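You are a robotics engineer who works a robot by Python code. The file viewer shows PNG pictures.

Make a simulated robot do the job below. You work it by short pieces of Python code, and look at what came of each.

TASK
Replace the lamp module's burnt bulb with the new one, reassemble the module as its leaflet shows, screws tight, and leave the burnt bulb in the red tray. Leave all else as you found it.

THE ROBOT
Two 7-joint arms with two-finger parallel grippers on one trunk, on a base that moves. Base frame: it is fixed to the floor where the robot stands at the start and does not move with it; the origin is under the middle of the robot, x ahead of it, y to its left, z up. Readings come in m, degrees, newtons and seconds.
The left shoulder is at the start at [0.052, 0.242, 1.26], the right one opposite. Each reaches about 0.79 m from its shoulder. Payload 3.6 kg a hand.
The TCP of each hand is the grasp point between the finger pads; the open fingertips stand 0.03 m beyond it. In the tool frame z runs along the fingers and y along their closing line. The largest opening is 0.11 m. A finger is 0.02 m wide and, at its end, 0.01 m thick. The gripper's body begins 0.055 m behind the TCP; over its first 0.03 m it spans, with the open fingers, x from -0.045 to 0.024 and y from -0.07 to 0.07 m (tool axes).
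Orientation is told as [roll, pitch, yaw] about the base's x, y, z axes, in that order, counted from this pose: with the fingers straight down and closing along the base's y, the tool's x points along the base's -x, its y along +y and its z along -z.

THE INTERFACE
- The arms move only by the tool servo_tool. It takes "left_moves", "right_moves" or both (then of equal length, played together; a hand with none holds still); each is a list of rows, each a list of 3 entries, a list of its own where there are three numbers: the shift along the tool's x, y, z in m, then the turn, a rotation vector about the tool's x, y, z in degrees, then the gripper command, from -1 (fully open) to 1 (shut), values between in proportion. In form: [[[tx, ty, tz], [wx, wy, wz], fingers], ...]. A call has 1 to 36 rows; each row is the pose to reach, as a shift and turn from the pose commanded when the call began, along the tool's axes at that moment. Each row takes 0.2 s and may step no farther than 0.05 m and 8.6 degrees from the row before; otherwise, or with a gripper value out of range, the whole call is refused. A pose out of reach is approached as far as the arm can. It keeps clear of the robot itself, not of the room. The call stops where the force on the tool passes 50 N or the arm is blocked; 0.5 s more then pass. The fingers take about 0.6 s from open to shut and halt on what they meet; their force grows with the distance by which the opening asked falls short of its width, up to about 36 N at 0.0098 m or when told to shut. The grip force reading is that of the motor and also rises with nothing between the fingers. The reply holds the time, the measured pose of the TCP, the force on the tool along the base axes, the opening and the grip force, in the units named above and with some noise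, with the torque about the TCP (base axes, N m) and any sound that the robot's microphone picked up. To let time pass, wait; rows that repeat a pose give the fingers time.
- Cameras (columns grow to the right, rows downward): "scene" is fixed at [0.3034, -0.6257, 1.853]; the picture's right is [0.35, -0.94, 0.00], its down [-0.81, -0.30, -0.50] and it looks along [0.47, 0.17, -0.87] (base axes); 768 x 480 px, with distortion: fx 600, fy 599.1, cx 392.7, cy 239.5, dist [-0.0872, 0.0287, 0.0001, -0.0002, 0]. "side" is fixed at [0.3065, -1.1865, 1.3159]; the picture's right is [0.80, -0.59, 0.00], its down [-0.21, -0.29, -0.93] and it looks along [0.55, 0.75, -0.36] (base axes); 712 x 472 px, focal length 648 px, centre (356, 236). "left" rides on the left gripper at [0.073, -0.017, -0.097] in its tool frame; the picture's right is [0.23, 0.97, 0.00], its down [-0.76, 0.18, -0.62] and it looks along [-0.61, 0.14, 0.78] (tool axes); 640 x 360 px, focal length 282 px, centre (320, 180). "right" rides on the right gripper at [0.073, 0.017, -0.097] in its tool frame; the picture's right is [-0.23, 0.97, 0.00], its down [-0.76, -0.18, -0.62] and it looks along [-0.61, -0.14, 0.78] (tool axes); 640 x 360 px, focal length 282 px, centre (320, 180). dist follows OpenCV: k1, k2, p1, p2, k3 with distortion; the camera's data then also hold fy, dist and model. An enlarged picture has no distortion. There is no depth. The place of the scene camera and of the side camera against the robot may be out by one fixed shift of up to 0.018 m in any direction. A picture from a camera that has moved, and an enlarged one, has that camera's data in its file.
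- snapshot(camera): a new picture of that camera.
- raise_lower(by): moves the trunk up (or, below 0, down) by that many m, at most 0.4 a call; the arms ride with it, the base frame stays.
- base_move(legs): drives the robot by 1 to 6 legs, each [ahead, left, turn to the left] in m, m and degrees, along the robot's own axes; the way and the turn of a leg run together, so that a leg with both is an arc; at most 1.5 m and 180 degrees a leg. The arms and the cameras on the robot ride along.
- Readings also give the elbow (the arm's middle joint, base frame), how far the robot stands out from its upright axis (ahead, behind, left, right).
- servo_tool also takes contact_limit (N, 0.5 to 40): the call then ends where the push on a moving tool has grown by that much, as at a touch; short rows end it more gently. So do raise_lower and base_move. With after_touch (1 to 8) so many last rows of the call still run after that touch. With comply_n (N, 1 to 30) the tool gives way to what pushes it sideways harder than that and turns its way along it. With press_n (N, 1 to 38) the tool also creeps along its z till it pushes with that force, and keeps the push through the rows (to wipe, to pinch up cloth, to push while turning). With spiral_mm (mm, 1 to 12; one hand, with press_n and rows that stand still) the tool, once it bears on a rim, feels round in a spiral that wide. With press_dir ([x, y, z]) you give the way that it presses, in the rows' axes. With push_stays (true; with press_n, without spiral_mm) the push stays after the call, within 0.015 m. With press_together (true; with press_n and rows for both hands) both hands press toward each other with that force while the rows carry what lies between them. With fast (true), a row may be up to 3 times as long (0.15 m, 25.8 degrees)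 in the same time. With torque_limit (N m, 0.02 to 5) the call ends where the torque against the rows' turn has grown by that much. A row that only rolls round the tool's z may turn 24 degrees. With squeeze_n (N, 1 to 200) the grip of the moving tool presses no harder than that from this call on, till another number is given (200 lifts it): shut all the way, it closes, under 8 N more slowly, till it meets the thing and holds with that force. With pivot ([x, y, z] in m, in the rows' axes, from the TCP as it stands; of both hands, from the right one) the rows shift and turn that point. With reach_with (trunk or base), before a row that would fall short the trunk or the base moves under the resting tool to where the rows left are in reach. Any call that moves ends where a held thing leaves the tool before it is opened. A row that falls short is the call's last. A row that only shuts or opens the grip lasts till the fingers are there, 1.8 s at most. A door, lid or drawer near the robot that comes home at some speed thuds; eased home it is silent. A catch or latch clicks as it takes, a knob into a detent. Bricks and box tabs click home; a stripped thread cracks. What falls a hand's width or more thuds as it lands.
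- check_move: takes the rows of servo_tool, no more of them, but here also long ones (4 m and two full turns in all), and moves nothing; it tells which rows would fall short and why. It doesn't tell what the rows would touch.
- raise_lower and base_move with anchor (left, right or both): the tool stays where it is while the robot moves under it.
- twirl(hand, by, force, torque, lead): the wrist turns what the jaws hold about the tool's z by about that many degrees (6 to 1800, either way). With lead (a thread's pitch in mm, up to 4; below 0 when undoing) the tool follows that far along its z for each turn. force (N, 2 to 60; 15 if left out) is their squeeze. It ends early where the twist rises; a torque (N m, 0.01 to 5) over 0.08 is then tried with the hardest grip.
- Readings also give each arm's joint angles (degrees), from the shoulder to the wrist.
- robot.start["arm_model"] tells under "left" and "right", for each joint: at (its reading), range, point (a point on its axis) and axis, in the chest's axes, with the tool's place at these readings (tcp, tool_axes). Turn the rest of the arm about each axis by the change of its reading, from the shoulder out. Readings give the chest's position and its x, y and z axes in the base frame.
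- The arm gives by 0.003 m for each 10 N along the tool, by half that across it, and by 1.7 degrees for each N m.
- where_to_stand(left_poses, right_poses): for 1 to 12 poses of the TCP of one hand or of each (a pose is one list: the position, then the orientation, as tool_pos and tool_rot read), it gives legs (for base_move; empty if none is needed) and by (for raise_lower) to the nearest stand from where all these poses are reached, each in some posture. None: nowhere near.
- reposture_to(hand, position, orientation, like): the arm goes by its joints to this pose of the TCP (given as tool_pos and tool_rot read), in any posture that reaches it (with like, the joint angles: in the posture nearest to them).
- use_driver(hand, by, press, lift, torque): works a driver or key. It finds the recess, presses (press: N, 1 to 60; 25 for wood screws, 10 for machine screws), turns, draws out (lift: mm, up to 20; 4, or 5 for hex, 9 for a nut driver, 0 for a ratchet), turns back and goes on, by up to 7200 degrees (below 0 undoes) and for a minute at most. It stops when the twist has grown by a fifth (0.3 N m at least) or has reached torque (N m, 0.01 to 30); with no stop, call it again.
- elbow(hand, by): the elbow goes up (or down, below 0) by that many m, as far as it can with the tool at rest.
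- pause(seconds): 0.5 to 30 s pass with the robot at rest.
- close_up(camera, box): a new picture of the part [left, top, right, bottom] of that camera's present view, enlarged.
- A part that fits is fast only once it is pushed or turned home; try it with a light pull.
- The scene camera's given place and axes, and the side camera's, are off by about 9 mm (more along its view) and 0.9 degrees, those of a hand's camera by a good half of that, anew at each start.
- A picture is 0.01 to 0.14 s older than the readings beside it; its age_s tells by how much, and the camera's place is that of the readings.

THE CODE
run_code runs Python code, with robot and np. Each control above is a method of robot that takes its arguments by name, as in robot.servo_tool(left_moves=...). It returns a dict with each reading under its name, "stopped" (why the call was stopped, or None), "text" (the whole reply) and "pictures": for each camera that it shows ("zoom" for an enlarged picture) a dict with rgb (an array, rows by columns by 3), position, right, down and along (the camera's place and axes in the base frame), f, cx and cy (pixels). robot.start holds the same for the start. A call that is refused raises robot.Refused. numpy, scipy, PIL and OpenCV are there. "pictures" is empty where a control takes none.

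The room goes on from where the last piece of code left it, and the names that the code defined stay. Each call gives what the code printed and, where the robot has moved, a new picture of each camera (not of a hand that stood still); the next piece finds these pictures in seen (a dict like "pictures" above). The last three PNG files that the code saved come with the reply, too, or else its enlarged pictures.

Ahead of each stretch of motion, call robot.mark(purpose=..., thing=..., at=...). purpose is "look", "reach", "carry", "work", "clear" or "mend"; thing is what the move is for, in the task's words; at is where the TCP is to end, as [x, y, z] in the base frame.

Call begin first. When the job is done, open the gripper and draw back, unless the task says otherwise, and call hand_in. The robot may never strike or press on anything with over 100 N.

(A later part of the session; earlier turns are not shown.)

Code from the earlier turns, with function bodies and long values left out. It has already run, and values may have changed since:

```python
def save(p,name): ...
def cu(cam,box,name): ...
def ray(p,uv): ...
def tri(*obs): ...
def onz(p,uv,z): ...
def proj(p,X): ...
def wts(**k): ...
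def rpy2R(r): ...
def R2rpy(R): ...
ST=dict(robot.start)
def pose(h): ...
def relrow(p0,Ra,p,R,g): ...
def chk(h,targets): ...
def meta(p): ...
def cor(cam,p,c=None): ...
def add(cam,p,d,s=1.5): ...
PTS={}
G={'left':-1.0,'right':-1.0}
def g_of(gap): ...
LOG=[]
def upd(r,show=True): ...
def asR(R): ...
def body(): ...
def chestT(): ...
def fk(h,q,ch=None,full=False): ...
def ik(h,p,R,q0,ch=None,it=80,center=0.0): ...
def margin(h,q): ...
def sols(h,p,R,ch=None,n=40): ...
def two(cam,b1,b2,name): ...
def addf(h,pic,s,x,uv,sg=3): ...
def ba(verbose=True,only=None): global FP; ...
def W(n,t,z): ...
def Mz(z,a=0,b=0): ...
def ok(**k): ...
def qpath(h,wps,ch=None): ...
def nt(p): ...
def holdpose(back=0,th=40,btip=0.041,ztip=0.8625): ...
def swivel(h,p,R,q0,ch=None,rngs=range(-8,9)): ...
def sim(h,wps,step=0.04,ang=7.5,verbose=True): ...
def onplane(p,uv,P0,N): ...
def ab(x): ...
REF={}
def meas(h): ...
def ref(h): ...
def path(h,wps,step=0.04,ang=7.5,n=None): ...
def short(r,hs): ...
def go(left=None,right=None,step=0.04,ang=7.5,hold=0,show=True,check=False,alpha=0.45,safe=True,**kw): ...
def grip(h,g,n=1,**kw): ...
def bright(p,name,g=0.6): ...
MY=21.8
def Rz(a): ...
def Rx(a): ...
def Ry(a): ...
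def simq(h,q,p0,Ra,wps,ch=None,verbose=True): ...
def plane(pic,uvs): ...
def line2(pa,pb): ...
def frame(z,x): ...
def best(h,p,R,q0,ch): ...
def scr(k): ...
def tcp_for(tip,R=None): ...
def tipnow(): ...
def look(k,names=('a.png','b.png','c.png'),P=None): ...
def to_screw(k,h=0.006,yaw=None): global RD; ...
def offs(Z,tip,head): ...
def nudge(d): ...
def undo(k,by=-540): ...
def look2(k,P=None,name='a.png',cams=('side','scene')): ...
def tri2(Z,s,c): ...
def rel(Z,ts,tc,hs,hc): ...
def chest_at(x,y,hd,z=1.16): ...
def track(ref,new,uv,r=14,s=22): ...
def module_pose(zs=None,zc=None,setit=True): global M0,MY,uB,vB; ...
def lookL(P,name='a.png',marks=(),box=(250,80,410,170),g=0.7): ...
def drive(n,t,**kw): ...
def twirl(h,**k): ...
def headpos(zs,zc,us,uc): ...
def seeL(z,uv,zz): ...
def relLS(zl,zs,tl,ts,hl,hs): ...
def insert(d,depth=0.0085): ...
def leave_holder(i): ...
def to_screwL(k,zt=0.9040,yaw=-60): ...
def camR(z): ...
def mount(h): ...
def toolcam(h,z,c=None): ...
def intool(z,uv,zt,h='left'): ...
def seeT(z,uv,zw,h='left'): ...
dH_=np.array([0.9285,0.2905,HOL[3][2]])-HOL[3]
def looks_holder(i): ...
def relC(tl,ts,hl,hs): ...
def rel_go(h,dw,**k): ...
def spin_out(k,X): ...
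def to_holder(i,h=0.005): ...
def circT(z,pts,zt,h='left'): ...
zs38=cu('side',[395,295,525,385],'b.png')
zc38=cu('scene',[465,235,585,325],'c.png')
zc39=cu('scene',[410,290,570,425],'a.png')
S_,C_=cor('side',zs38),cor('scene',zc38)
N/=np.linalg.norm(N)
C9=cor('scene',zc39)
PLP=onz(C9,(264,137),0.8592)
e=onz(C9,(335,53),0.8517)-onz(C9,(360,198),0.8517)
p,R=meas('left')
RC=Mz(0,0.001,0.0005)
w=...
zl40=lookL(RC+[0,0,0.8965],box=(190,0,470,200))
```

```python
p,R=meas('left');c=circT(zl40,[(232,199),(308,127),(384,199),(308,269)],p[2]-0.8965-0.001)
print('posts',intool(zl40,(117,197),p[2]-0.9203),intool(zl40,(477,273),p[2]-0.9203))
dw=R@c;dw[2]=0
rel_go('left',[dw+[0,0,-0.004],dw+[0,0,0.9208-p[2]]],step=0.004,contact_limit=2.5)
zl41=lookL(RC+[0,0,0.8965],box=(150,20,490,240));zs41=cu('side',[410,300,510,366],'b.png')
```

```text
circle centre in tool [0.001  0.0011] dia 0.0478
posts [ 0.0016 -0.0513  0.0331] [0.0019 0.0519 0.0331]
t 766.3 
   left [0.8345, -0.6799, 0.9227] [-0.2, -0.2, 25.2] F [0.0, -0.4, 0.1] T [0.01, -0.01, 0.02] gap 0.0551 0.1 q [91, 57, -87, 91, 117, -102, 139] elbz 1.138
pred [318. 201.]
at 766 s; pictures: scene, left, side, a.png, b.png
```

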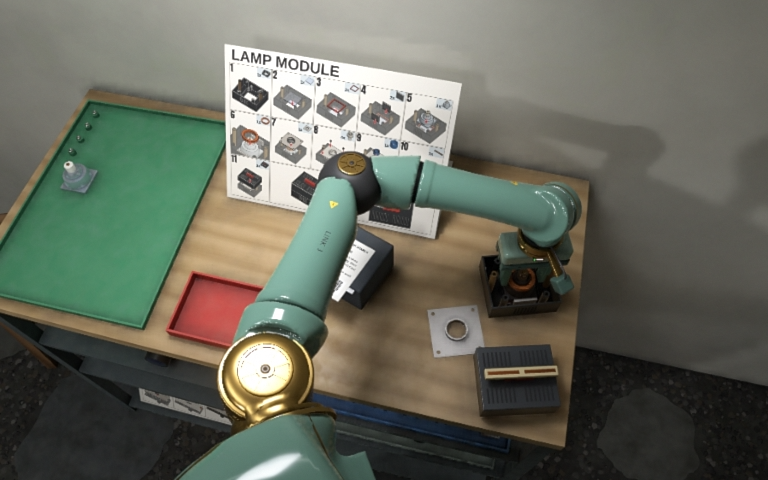

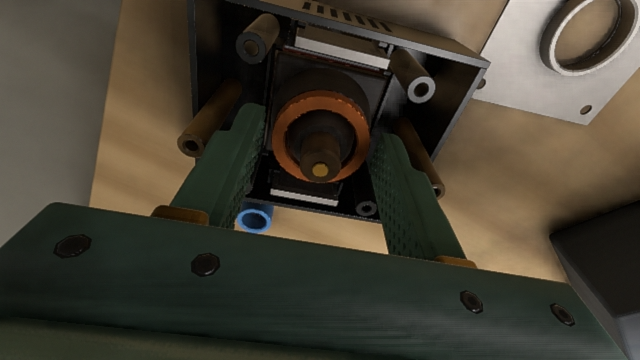

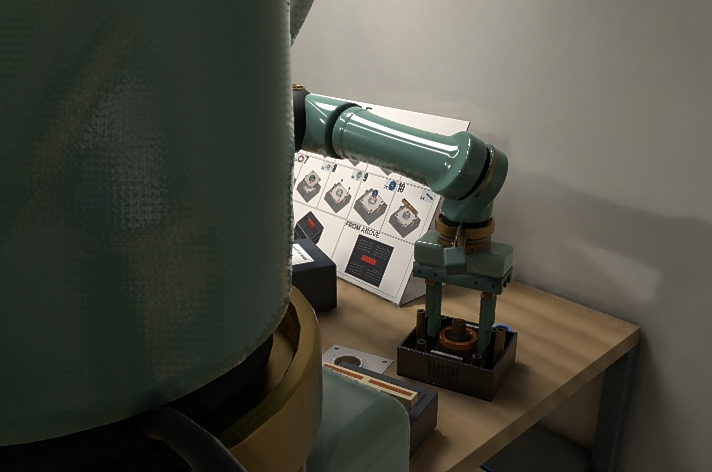

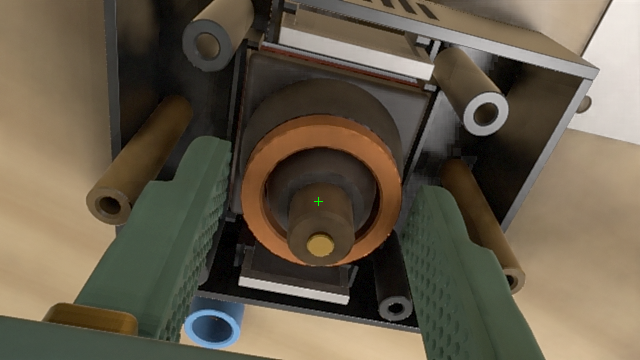

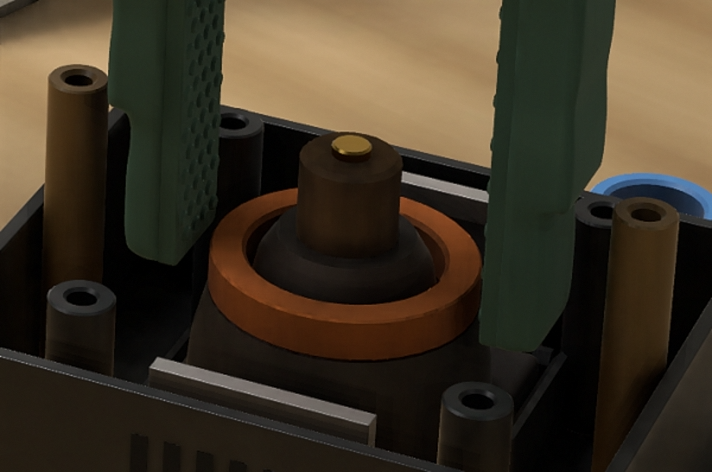

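```python
p,R=meas('left');S_=cor('side',zs41)
zt=[onplane(S_,uv,Mz(0.9)+R[:,0]*0.0098,R[:,0])[2] for uv in[(171,265),(481,345)]];print(zt)
dz=float(np.clip(0.8900-np.mean(zt),-0.003,0));print(dz)
if dz<-0.001: rel_go('left',[[0,0,dz]],contact_limit=2.5)
grip('left',1.0,n=2);RNG0=meas('left')
RP=W(0.755,-0.612,0)
robot.mark(purpose='carry',thing='orange ring',at=list(RP+[0,0,0.881]))
rel_go('left',[[0,0,0.01],[0,0,0.042]],step=0.005)
zs42=cu('side',[410,290,510,356],'b.png')
```

```text
[np.float64(0.8916189968214215), np.float64(0.8913234446268885)]
-0.0014712207241550646
t 767.0 
   left [0.8351, -0.6802, 0.9203] [-0.2, -0.2, 25.2] F [-0.1, -0.1, 0.5] T [-0.01, 0.0, -0.01] gap 0.0551 0.1 q [90, 57, -87, 91, 117, -102, 138] elbz 1.1395
t 768.3 
   left [0.8352, -0.6806, 0.9207] [-0.2, -0.2, 25.2] F [-1.3, -1.6, 0.1] T [0.0, 0.03, 0.0] gap 0.0466 36.7 q [90, 57, -87, 91, 117, -102, 138] elbz 1.1357
t 770.7 
   left [0.8337, -0.6798, 0.9633] [-0.2, -0.2, 25.2] F [-0.4, -0.5, -0.3] T [0.0, 0.0, 0.02] gap 0.0466 36.2 q [96, 58, -87, 92, 123, -108, 142] elbz 1.1559
at 771 s; pictures: scene, left, side, b.png
```

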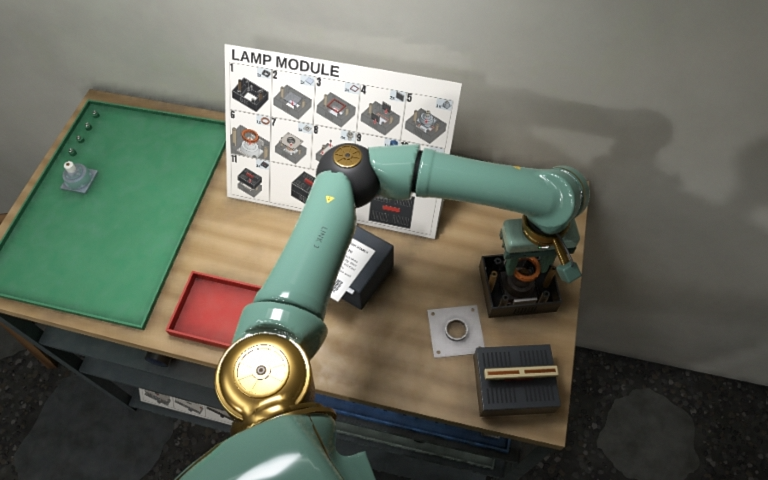

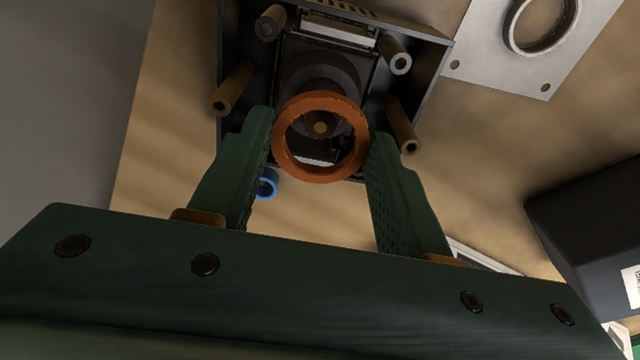

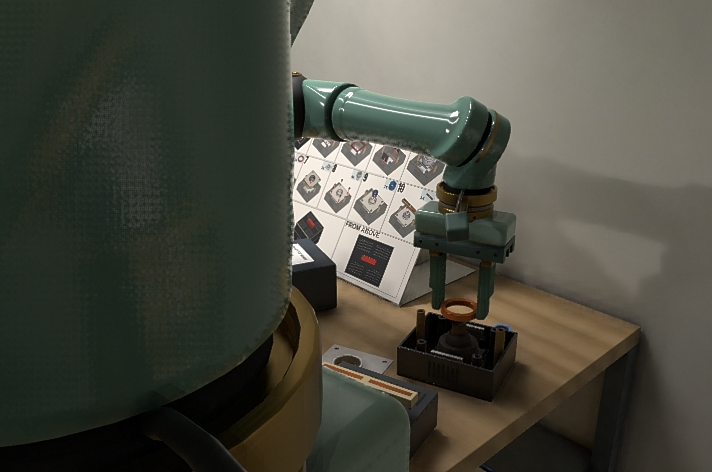

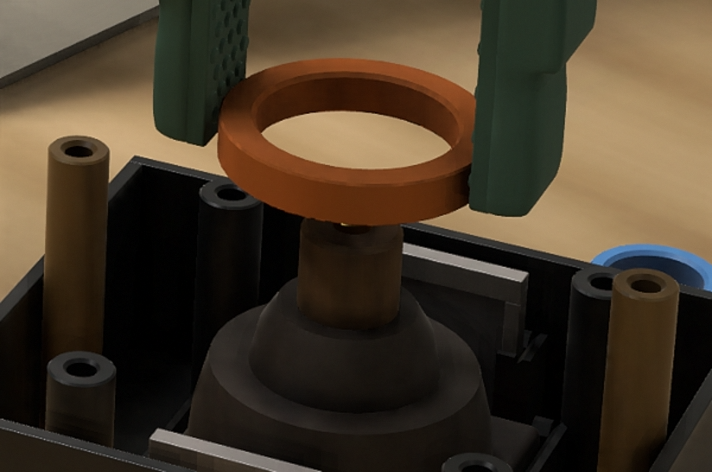

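```python
RP=W(0.76,-0.622,0)
go(left=[(RP+[0,0,0.955],None,None),(RP+[0,0,0.892],None,None)],step=0.018)
if ST['left_finger_gap']>0.04:
    go(left=[(RP+[0,0,0.877],None,None)],step=0.003,contact_limit=2.5)
    RNG_PARK=meas('left');robot.mark(purpose='clear',thing='orange ring',at=list(RP+[0,0,0.95]))
    grip('left',g_of(0.058))
    robot.mark(purpose='reach',thing='burnt bulb',at=list(Mz(0.934)))
    go(left=[(RP+[0,0,0.955],None,None),(Mz(0.975),[0,0,MY],g_of(0.032)),(Mz(0.955),None,None)],step=0.03)
    zl43=lookL(Mz(0.9192),box=(200,20,440,180));zc43=cu('scene',[420,235,570,335],'b.png')
```

```text
t 773.7 
   left [0.8223, -0.5365, 0.891] [-0.1, -0.2, 25.2] F [-0.1, 0.4, 0.3] T [-0.01, 0.0, 0.01] gap 0.0466 36.2 q [84, 82, -89, 109, 110, -92, 128] elbz 1.1482
t 775.5 STOP: stopped in row 6 (left hand): the force on the tool changed by as much as was asked; the commanded pose now li
   left [0.8228, -0.5363, 0.8817] [-0.1, -0.2, 25.2] F [0.1, 0.1, 0.8] T [-0.01, 0.01, 0.01] gap 0.0466 35.7 q [83, 82, -89, 108, 109, -90, 127] elbz 1.1471
t 776.1 
   left [0.8224, -0.5362, 0.8809] [-0.1, -0.2, 25.2] F [-0.3, 0.2, -0.1] T [-0.01, -0.01, 0.03] gap 0.0576 0.1 q [83, 82, -89, 109, 109, -90, 128] elbz 1.1471
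t 778.4 
   left [0.833, -0.6813, 0.9543] [0.2, 0.2, 25.1] F [0.0, -0.5, 0.2] T [-0.02, -0.02, -0.04] gap 0.0315 0.1 q [92, 57, -83, 91, 121, -110, 142] elbz 1.1459
pred [320. 261.]
at 778 s; pictures: scene, left, side, a.png, b.png
```

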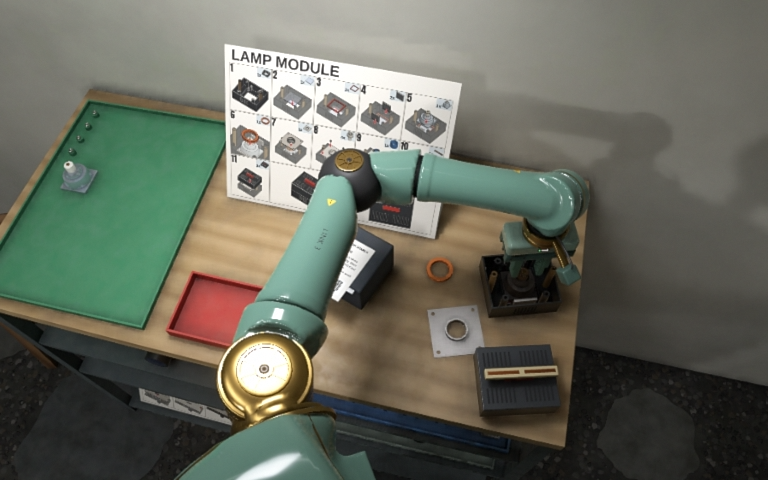

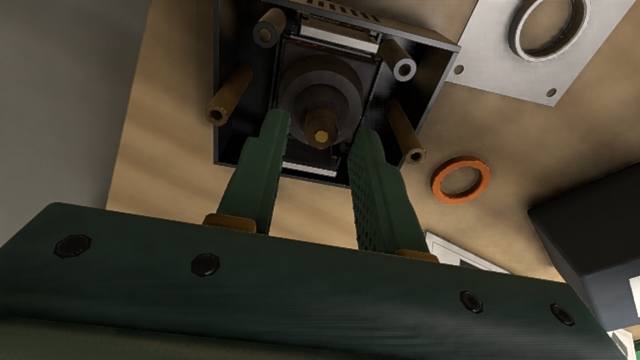

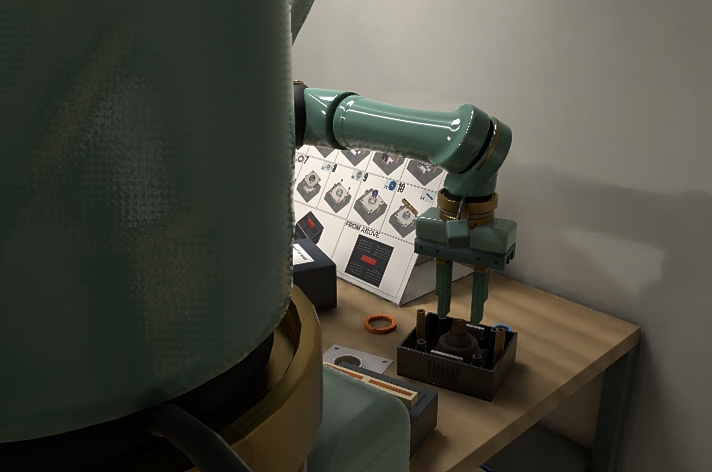

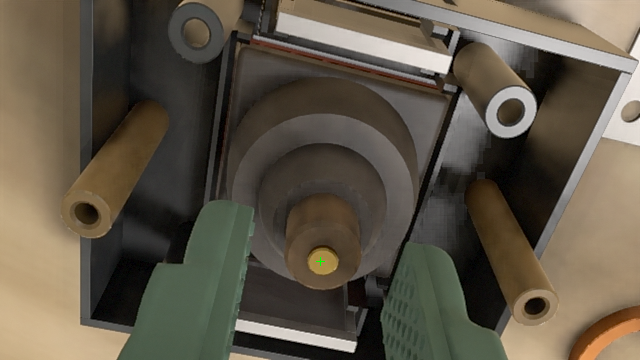

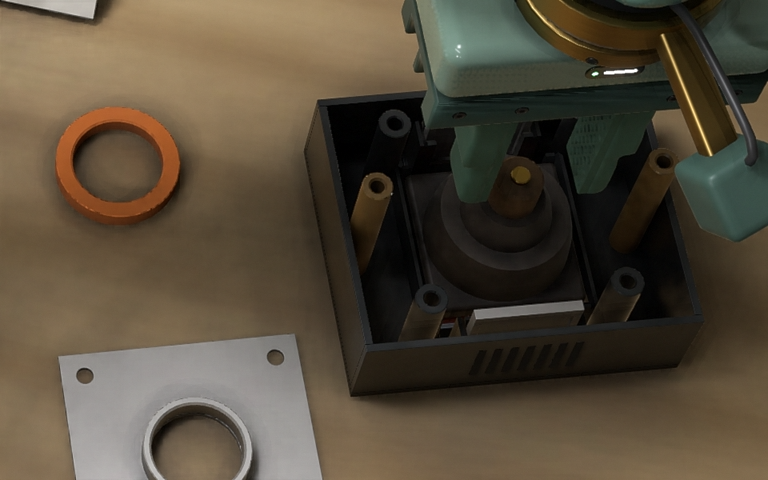

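```python
p,R=meas('left');c=intool(zl43,(322,261),p[2]-0.9202);print(c);dw=R@c;dw[2]=0
rel_go('left',[dw+[0,0,-0.004],dw+[0,0,0.9345-p[2]]],step=0.005)
grip('left',g_of(0.009),n=3);BLB0=meas('left')
zl44=lookL(Mz(0.9192),box=(170,0,490,200),name='a.png')
robot.mark(purpose='carry',thing='burnt bulb',at=list(W(0.584,-0.27,0.93)))
rel_go('left',[[0,0,0.012]],step=0.003,hold=1)
if ST['left_ft_force'][2]>-3:
    rel_go('left',[[0,0,0.066]],step=0.008)
zs44=cu('side',[400,270,530,400],'b.png');zl45=lookL(Mz(0.9192),box=(170,0,490,200),name='c.png')
```

```text
[-0.0014  0.0005  0.0341]
t 779.8 
   left [0.836, -0.6821, 0.9334] [0.2, 0.2, 25.1] F [0.1, 0.4, 0.0] T [0.01, 0.01, -0.02] gap 0.0315 0.0 q [89, 57, -83, 91, 118, -107, 140] elbz 1.1346
t 781.1 
   left [0.8363, -0.6821, 0.9337] [0.1, 0.1, 25.1] F [-0.5, -0.1, 0.7] T [-0.06, -0.04, 0.01] gap 0.0169 28.0 q [89, 57, -83, 91, 118, -106, 140] elbz 1.1346
pred [299. 279.]
t 782.6 
   left [0.834, -0.6794, 0.9432] [0.2, 0.1, 25.1] F [0.0, -0.1, -1.5] T [-0.03, -0.01, 0.0] gap 0.0169 28.1 q [90, 57, -83, 91, 120, -108, 141] elbz 1.1413
t 784.9 
   left [0.8364, -0.6791, 1.0108] [0.2, 0.1, 25.1] F [-0.6, 0.0, -2.0] T [0.02, 0.0, 0.04] gap 0.0169 28.1 q [100, 57, -84, 91, 130, -118, 146] elbz 1.1718
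pred [303. 161.]
at 785 s; pictures: scene, left, side, a.png, b.png, c.png
```

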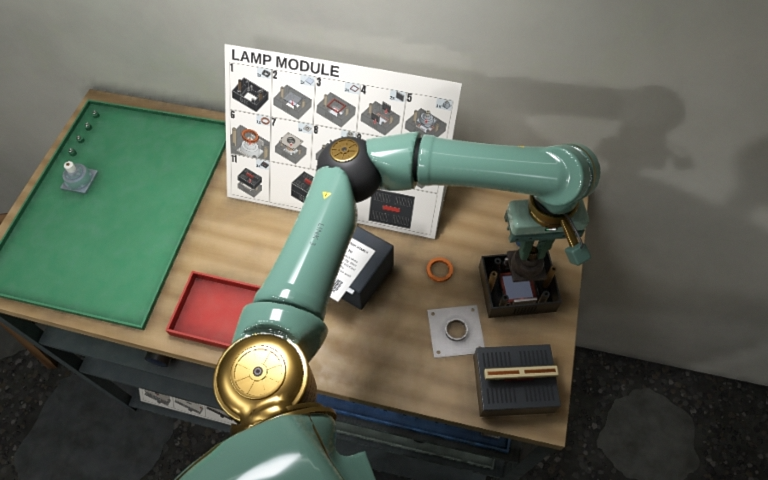

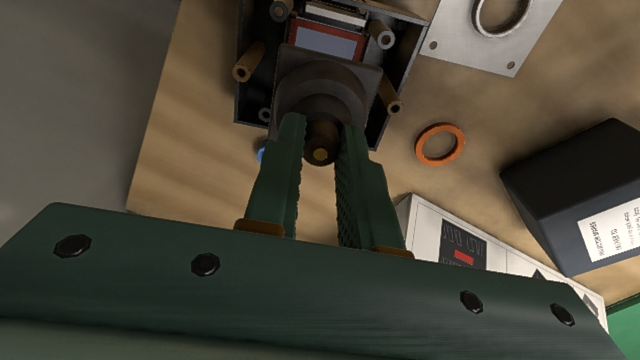

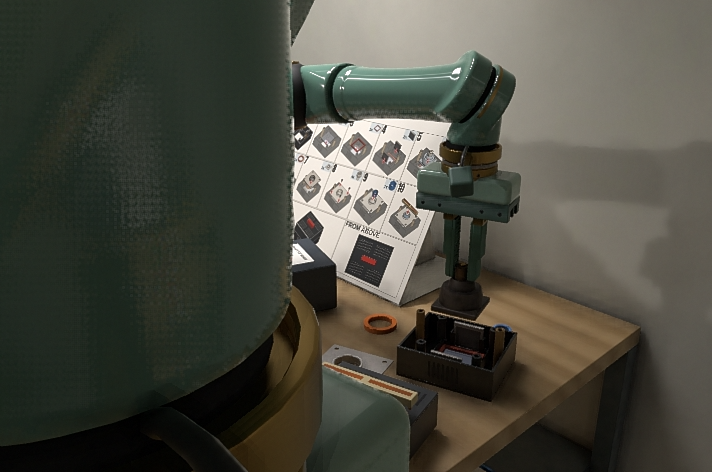

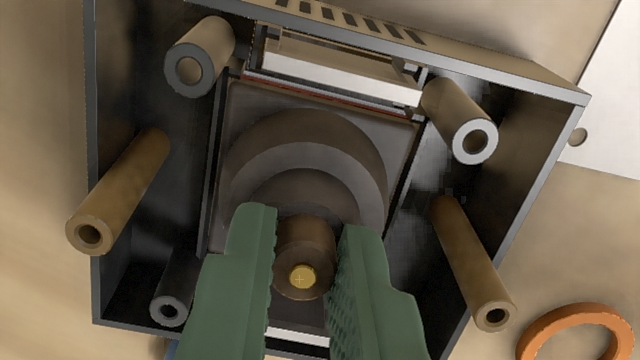

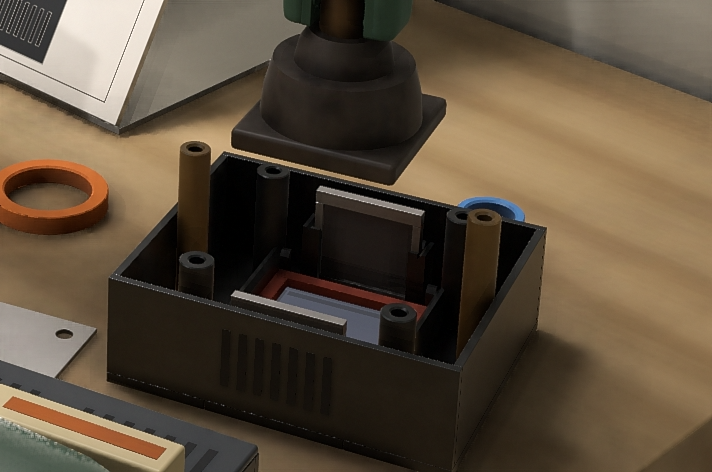

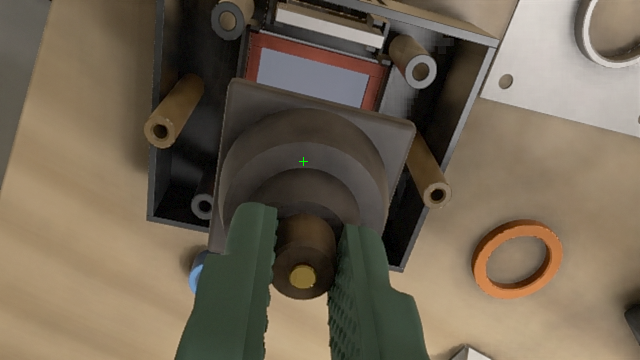

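```python
go(left=[(Mz(1.03,-0.03,0.0),None,None),(W(0.655,-0.74,1.03),[0,0,10],None)],step=0.025)
assert ST['left_finger_gap']>0.015
drive(0.152,-0.09)
assert ST['left_finger_gap']>0.015
TP=W(0.586,-0.272,0)
w=[(TP+[0,0,1.0],[0,0,6.2],None),(TP+[0,0,0.938],None,None)]
sim('left',w);go(left=w,step=0.025)
go(left=[(TP+[0,0,0.918],None,None)],step=0.003,contact_limit=3)
zs46=cu('side',[85,200,235,320],'a.png')
module_pose()
```

```text
t 786.5 
   left [0.731, -0.6646, 1.0305] [0.0, 0.2, 10.0] F [0.0, 0.4, -1.2] T [0.03, 0.0, 0.0] gap 0.0169 27.9 q [104, 61, -85, 115, 136, -119, 152] elbz 1.1798
t 789.7 
   left [0.6706, -0.2153, 1.0321] [0.1, 0.3, 9.7] F [-0.2, 0.5, -1.4] T [0.02, 0.05, 0.01] gap 0.0169 27.4 q [104, 61, -85, 115, 136, -119, 152] elbz 1.1819
base n,t 0.150 -0.097 -48.2 1.1686
sim left min elbow [ 0.705 -0.009  1.14 ] end elbow [ 0.705 -0.009  1.14 ] margin 15 err 0.0000 q [  91.   61.  -87.  127.  118. -107.  154.]
t 791.6 
   left [0.6108, -0.2079, 0.937] [0.1, -0.1, 6.3] F [-0.8, 0.3, -1.2] T [0.0, 0.0, -0.01] gap 0.0169 27.9 q [91, 61, -88, 127, 117, -106, 154] elbz 1.1391
t 793.3 STOP: stopped in row 6 (left hand): the force on the tool changed by as much as was asked; the commanded pose now li
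   left [0.612, -0.2078, 0.9264] [0.1, -0.1, 6.3] F [0.2, 0.3, -1.1] T [0.01, 0.0, 0.03] gap 0.0169 27.6 q [89, 61, -88, 126, 115, -105, 153] elbz 1.1343
module [ 0.8345 -0.6807] yaw 25.14 moved [-0.0002  0.0003] n 7 res 0.0001
at 793 s; pictures: scene, right, left, side, a.png
```

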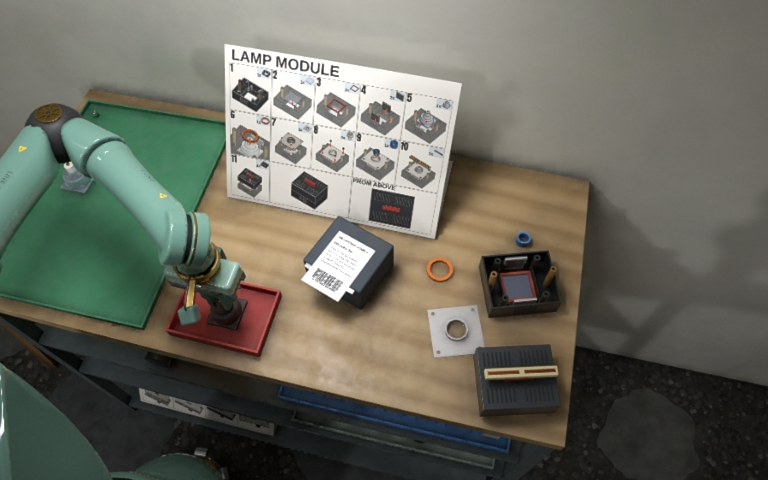

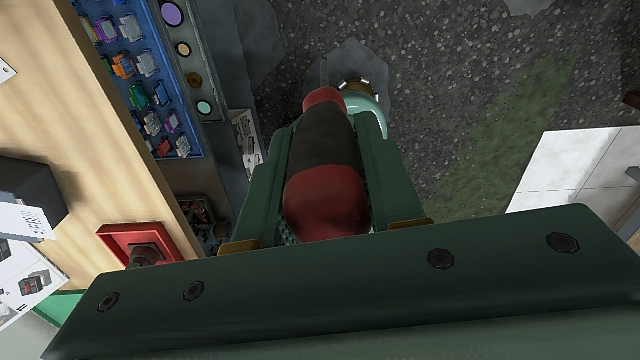

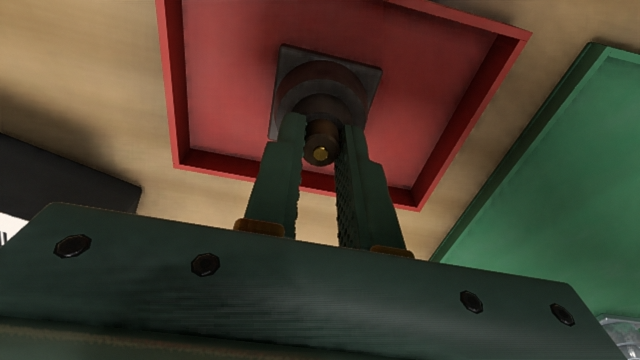

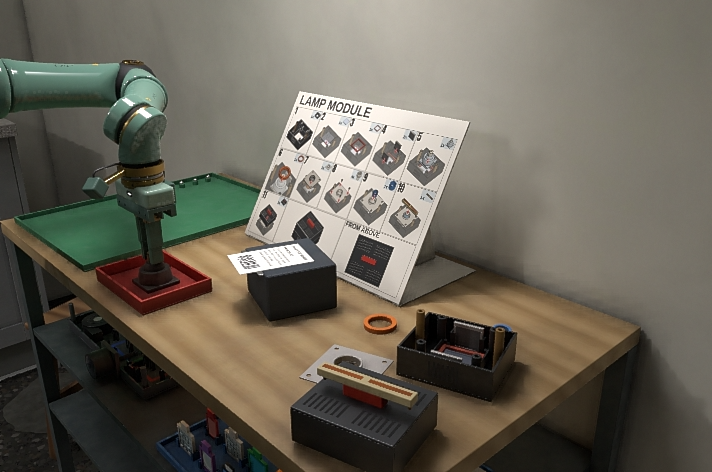

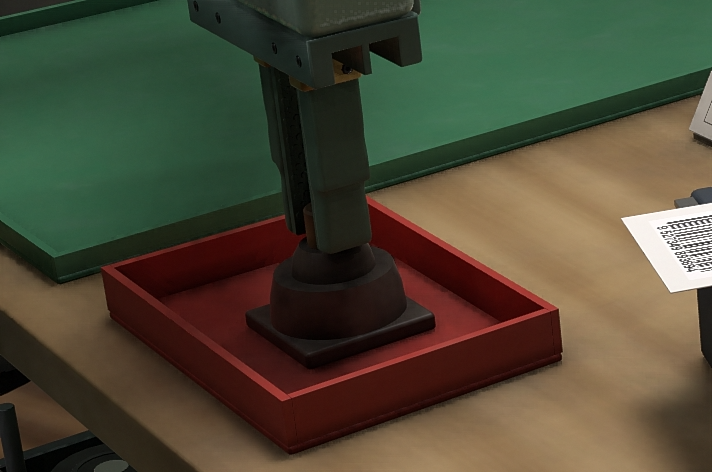

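```python
p,R=meas('left');robot.mark(purpose='clear',thing='burnt bulb',at=list(p+[0,0,0.05]))
grip('left',g_of(0.032))
NB=PTS['bulbtop']+dH_*np.array([1,1,0]);print(NB)
robot.mark(purpose='reach',thing='new bulb',at=list(NB+[0,0,0.015]))
w=[(p+[0,0,0.045],None,None),(W(0.70,-0.04,0.985),None,None),(NB+[0,0,0.062],[0,0,6.5],None),(NB+[0,0,0.04],None,None)]
sim('left',w);go(left=w,step=0.04)
zl47=lookL(NB,box=(170,0,490,200))
zc47=cu('scene',[475,245,565,320],'b.png')
```

```text
t 793.8 
   left [0.6124, -0.2083, 0.926] [0.1, -0.1, 6.3] F [0.3, 0.5, -0.1] T [-0.02, 0.03, 0.0] gap 0.032 0.1 q [89, 61, -88, 126, 115, -105, 153] elbz 1.1343
[0.7653 0.2211 0.9107]
sim left min elbow [0.526 0.267 1.141] end elbow [0.526 0.267 1.141] margin 9 err 0.0000 q [ 107.  125.  -97.  103.  121. -110.   68.]
t 797.3 
   left [0.7679, 0.2214, 0.951] [0.1, 0.0, 6.2] F [0.3, -0.1, 0.1] T [0.02, 0.0, 0.02] gap 0.032 0.2 q [108, 125, -97, 102, 120, -110, 67] elbz 1.1405
pred [305. 230.]
at 797 s; pictures: scene, left, side, a.png, b.png
```

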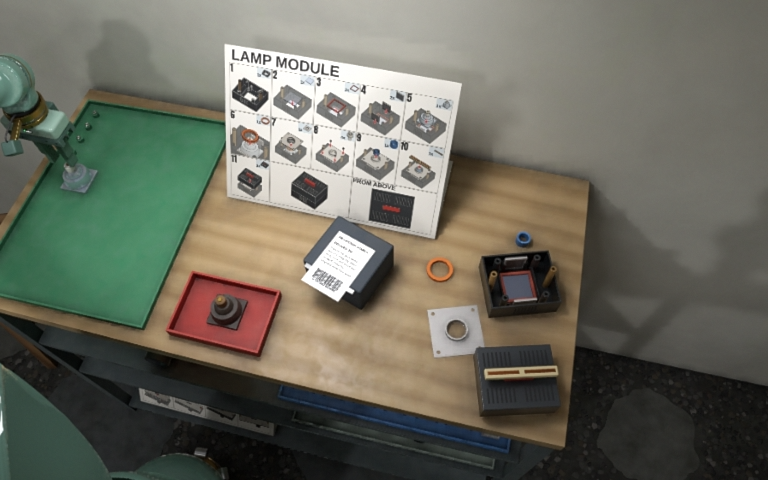

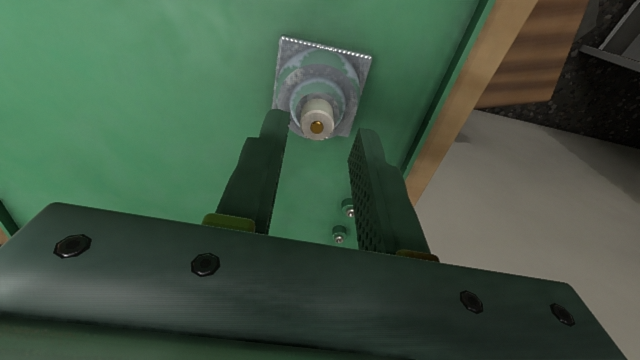

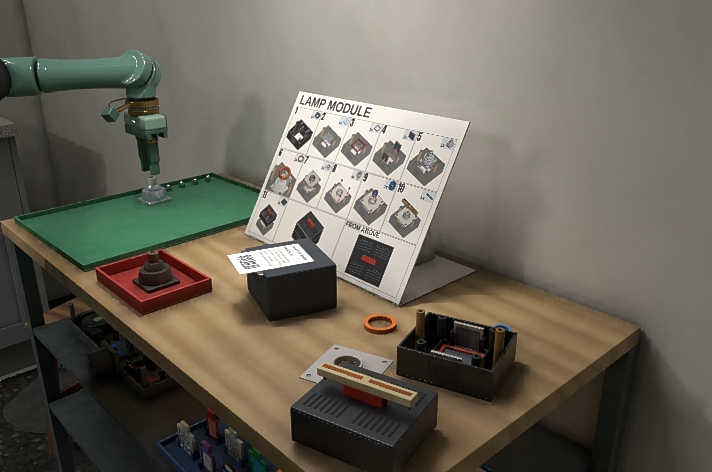

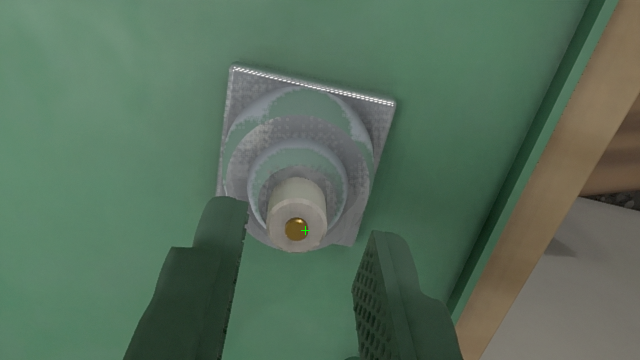

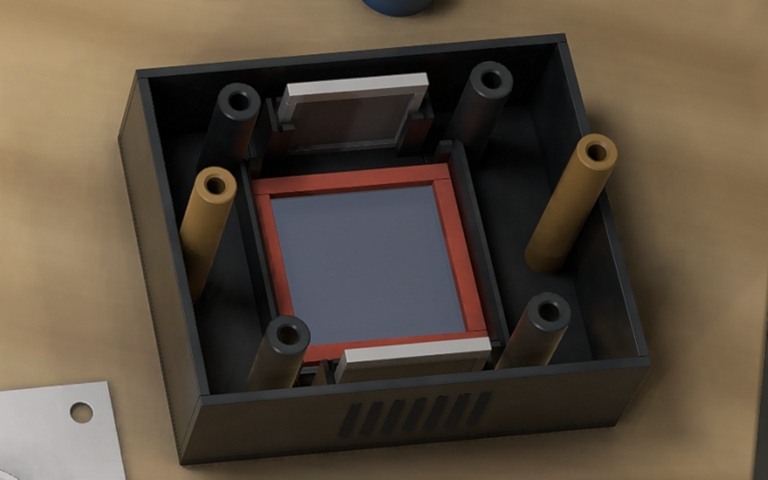

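```python
p,R=meas('left');zt=p[2]-0.9112
c=intool(zl47,(296,229),zt);a,b=intool(zl47,(232,68),zt+0.053),intool(zl47,(397,104),zt+0.053)
print(c,a,b,'edge angle',np.degrees(np.arctan2(b[0]-a[0],b[1]-a[1])))
a0,b0=intool(zl45,(231,78),0.0675),intool(zl45,(416,123),0.0675);print('old',intool(zl45,(303,276),0.0145),a0,b0,np.degrees(np.arctan2(b0[0]-a0[0],b0[1]-a0[1])))
dw=R@c;dw[2]=0
rel_go('left',[dw+[0,0,-0.008],dw+[0,0,0.9258-p[2]]],step=0.006)
zl48=lookL(NB,box=(170,0,490,200))
```

```text
[ 0.     -0.0022  0.0398] [ 0.026  -0.0311  0.0928] [0.0279 0.0264 0.0928] edge angle 1.8978572586817943
old [ 0.0007 -0.      0.0145] [ 0.0291 -0.0288  0.0675] [0.0296 0.0283 0.0675] 0.46693908190468847
t 798.9 
   left [0.7653, 0.2203, 0.926] [0.1, -0.1, 6.3] F [0.7, 0.2, -0.2] T [-0.01, -0.04, -0.01] gap 0.032 0.2 q [110, 125, -102, 102, 116, -106, 66] elbz 1.1294
pred [306. 280.]
at 799 s; pictures: scene, left, side, a.png
```

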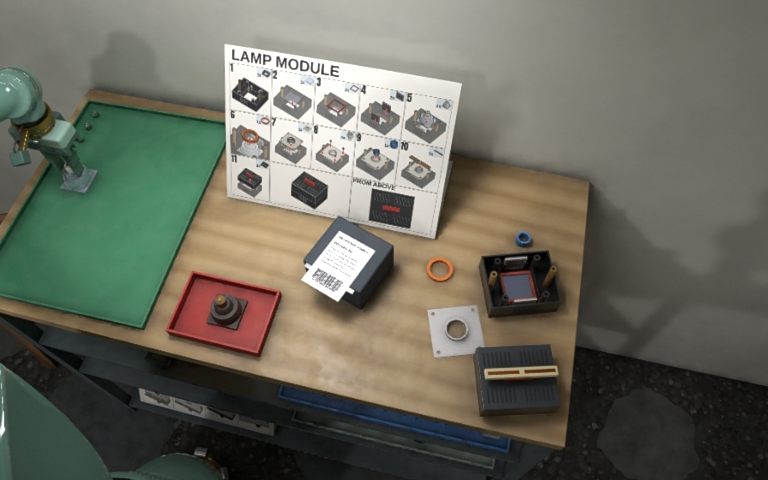

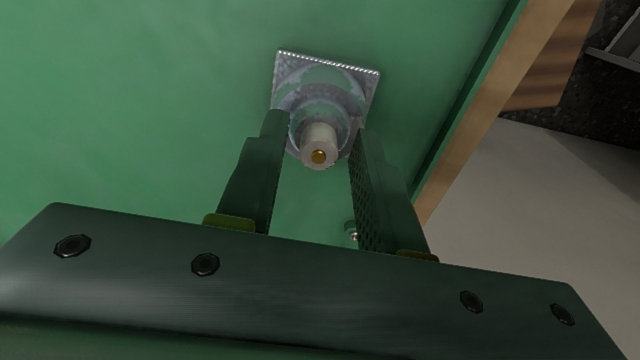

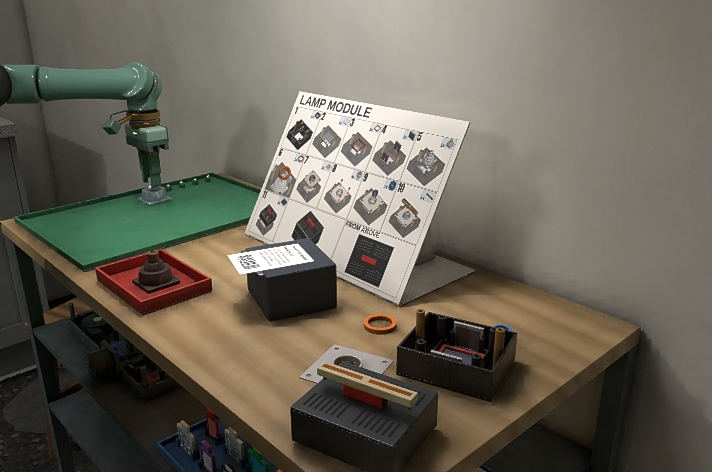

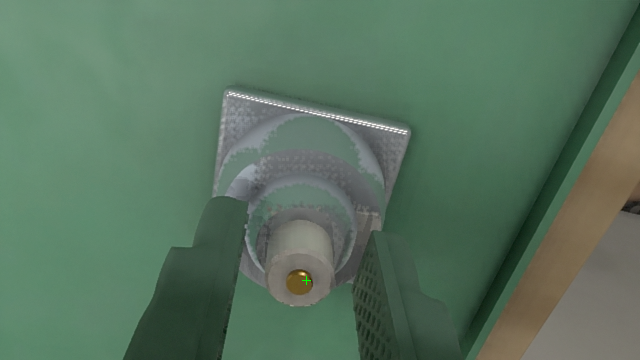

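```python
grip('left',g_of(0.009),n=3);p,R=meas('left')
robot.mark(purpose='carry',thing='new bulb',at=list(Mz(0.934)))
go(left=[(p+[0,0,0.04],None,None),(W(0.74,0.05,1.02),None,None),(W(0.70,-0.19,1.03),[0,0,15],None)],step=0.03)
assert ST['left_finger_gap']>0.015
drive(0.152,-0.55)
assert ST['left_finger_gap']>0.015
module_pose()
go(left=[(Mz(1.02),[0,0,MY-1.4],None),(Mz(1.0),None,None)],step=0.025,show=False)
go(left=[(Mz(0.98),None,None)],step=0.005)
zl49=lookL(Mz(0.9192),box=(170,0,490,200));zs49=cu('side',[400,280,530,400],'b.png')
```

```text
t 799.8 
   left [0.7655, 0.2203, 0.9258] [-0.3, -0.2, 6.2] F [-1.0, 0.4, 2.5] T [0.11, 0.03, 0.01] gap 0.0168 24.9 q [110, 125, -102, 102, 116, -106, 66] elbz 1.1285
t 803.3 
   left [0.7145, -0.1128, 1.0282] [-0.3, -0.1, 15.2] F [0.5, 0.0, -0.9] T [-0.05, 0.02, 0.0] gap 0.0168 24.9 q [85, 80, -64, 119, 138, -126, 147] elbz 1.16
t 808.2 
   left [0.7638, -0.5544, 1.0291] [-0.4, 0.0, 15.2] F [0.0, 0.6, -0.7] T [-0.03, 0.05, -0.03] gap 0.0168 25.6 q [85, 80, -64, 119, 138, -126, 147] elbz 1.1582
base n,t 0.147 -0.541 -48.4 1.17
module [ 0.8345 -0.6807] yaw 25.11 moved [0. 0.] n 6 res 0.0001
t 811.6 
   left [0.8336, -0.6808, 0.9795] [0.0, -0.2, 23.9] F [-0.5, -0.6, -1.2] T [-0.03, 0.01, -0.04] gap 0.0168 25.5 q [84, 54, -66, 88, 124, -124, 146] elbz 1.1244
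pred [302. 202.]
at 812 s; pictures: scene, right, left, side, a.png, b.png
```

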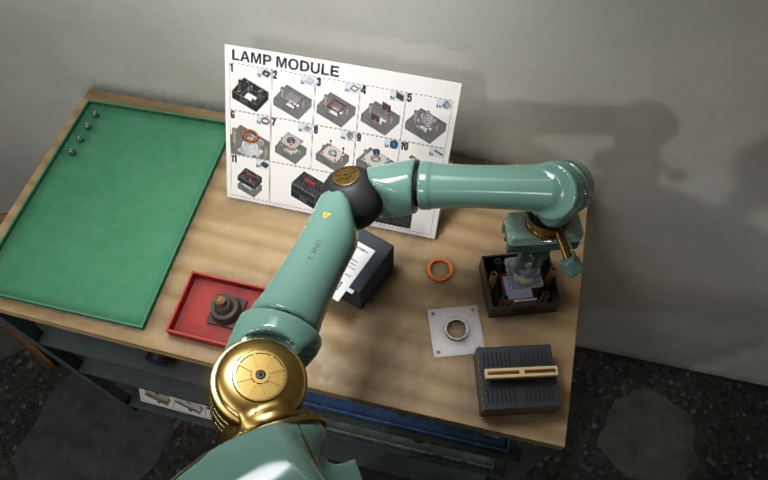

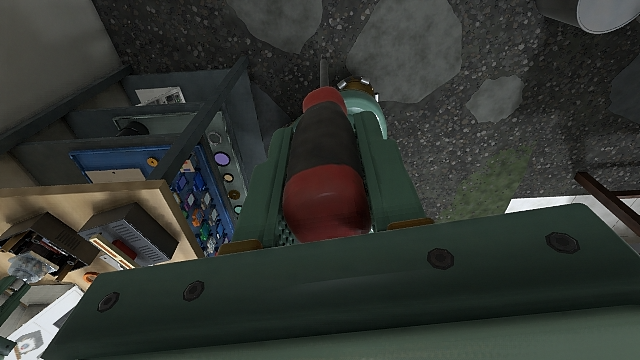

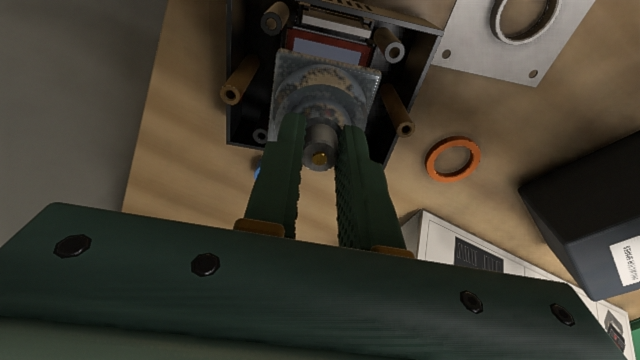

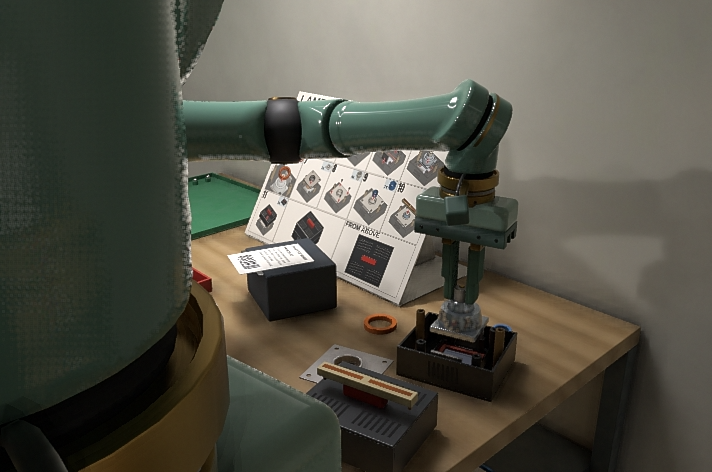

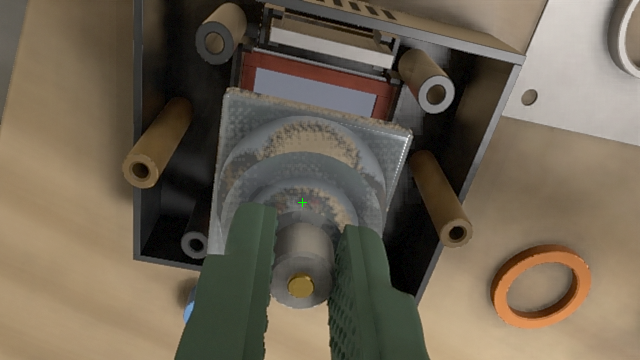

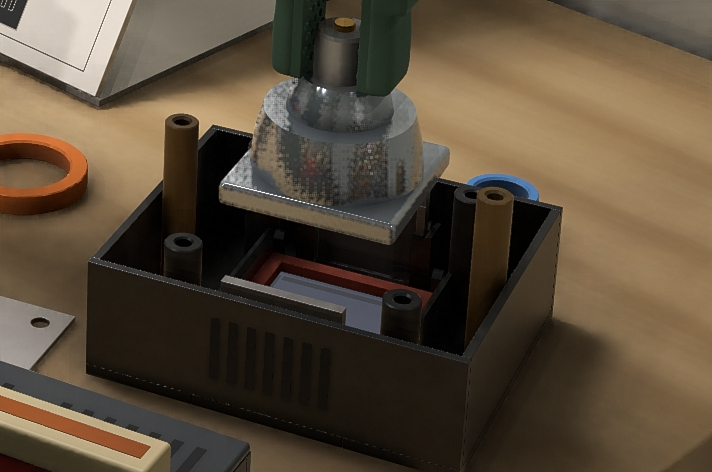

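```python
import inspect
print(meas('left'))
print(G, REF)
```

```text
(array([ 0.8336, -0.6808,  0.9795]), array([[-0.9142, -0.4051,  0.0032],
       [-0.4051,  0.9143,  0.0014],
       [-0.0035,  0.    , -1.    ]]))
{'left': 0.8363636363636364, 'right': 1.0} {'left': (array([ 0.8343, -0.6807,  0.9799]), array([[-0.9151, -0.4031,  0.0015],
       [-0.4031,  0.9151,  0.0003],
       [-0.0015, -0.0003, -1.    ]]))}
at 812 s; pictures: none, as the robot has not moved
```

```python
zl50=robot.close_up(camera='left',box=[170,0,490,200])['pictures']['zoom']
bright(zl50,'a.png',0.6)
print(zl50['rgb'].shape, zl44['rgb'].shape, zl45['rgb'].shape)
bright(zl44,'b.png',0.6); bright(zl45,'c.png',0.6)
for z in (zl44,zl45,zl50): print(z['position'],z['f'],z['cx'],z['cy'],z['along'])
```

```text
(360, 640, 3) (360, 640, 3) (360, 640, 3)
[ 0.776  -0.7261  1.0304] 508.1 302.0 324.0 [ 0.4886  0.384  -0.7835]
[ 0.7774 -0.7262  1.1086] 508.1 302.0 324.0 [ 0.4865  0.388  -0.7829]
[ 0.774  -0.7261  1.0769] 508.1 302.0 324.0 [ 0.4986  0.3789 -0.7795]
at 812 s; pictures: a.png, b.png, c.png
```

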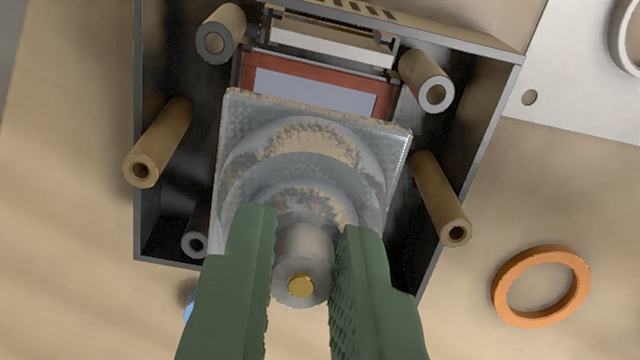

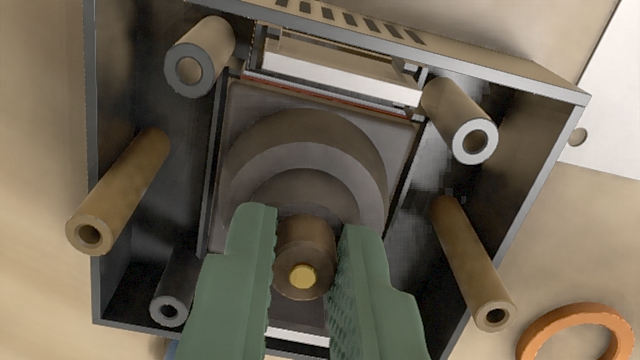

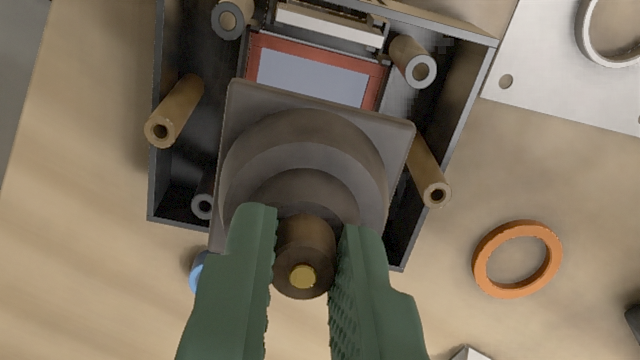

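```python
p,R=meas('left')
def T(z,uv,zt): return intool(z,uv,zt)
h=p[2]
pr=T(zl50,(141,171),h-0.919);pl=T(zl50,(457,233),h-0.919)
bFR=T(zl50,(214,43),h-0.897);bFL=T(zl50,(436,95),h-0.897);bBR=T(zl50,(195,245),h-0.897)
print('posts',pr,pl,(pr+pl)/2,np.linalg.norm(pr-pl),np.degrees(np.arctan2(*(pl-pr)[:2])))
print('boss',bFR,bFL,bBR,(bFL+bBR)/2,np.linalg.norm(bFR-bFL),np.degrees(np.arctan2(*(bFL-bFR)[:2])))
# bulb: contact top at tool z = 0.9337-0.9192
for zt in (0.0135,0.0145,0.016):
    print(zt,'new contact',T(zl50,(300,286),zt),'old',T(zl45,(303,276),zt))
for zt in (0.058,0.062,0.066):
    a=T(zl50,(225,91),zt);b=T(zl50,(412,133),zt);c=T(zl45,(231,78),zt);d=T(zl45,(416,123),zt)
    print(zt,'new',a,b,np.linalg.norm(a-b),np.degrees(np.arctan2(*(b-a)[:2])),'old',c,d,np.linalg.norm(c-d),np.degrees(np.arctan2(*(d-c)[:2])))
# reference at the seat
h=0.9337
pr=T(zl44,(88,235),h-0.919);pl=T(zl44,(495,316),h-0.919)
print('ref posts',pr,pl,(pr+pl)/2,np.linalg.norm(pr-pl),np.degrees(np.arctan2(*(pl-pr)[:2])))
print(T(zl44,(303,276),0.0145))
```

```text
posts [-0.0023 -0.0518  0.0605] [0.0006 0.0529 0.0605] [-0.0009  0.0005  0.0605] 0.1047817936620047 1.5986211998636657
boss [ 0.0341 -0.0367  0.0825] [0.0357 0.0355 0.0825] [-0.0381 -0.0352  0.0825] [-0.0012  0.0001  0.0825] 0.07213077474750944 1.3197303129260762
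0.0135 new contact [-0.0018 -0.0002  0.0135] old [ 0.0013 -0.0001  0.0135]
0.0145 new contact [-0.0025 -0.0001  0.0145] old [ 0.0007 -0.      0.0145]
0.016 new contact [-0.0035  0.0002  0.016 ] old [-0.0003  0.0002  0.016 ]
0.058 new [ 0.0277 -0.0292  0.058 ] [0.0289 0.0257 0.058 ] 0.054848382822988484 1.2638290466587496 old [ 0.0314 -0.028   0.058 ] [0.0319 0.0258 0.058 ] 0.053790399199415306 0.4669390819046872
0.062 new [ 0.0266 -0.0296  0.062 ] [0.0279 0.0267 0.062 ] 0.05629619153177893 1.2638290466587485 old [ 0.0304 -0.0284  0.062 ] [0.0309 0.0268 0.062 ] 0.05521028077845044 0.46693908190468697
0.066 new [ 0.0256 -0.0299  0.066 ] [0.0268 0.0278 0.066 ] 0.057744000240569374 1.2638290466587474 old [ 0.0295 -0.0287  0.066 ] [0.0299 0.0279 0.066 ] 0.05663016235748557 0.46693908190467986
ref posts [-0.0002 -0.0527  0.0147] [0.0003 0.0527 0.0147] [ 0.     -0.      0.0147] 0.10536739273947995 0.27859921167980306
[ 0.0007 -0.      0.0145]
at 812 s; pictures: none, as the robot has not moved
```

```python
zs50=robot.close_up(camera='side',box=[405,265,515,375])['pictures']['zoom'];bright(zs50,'a.png',0.7)
zl50b=robot.close_up(camera='left',box=[270,110,400,190])['pictures']['zoom'];bright(zl50b,'b.png',0.7)
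zc50=robot.close_up(camera='scene',box=[465,225,585,325])['pictures']['zoom'];bright(zc50,'c.png',0.7)
```

```text
at 812 s; pictures: a.png, b.png, c.png
```

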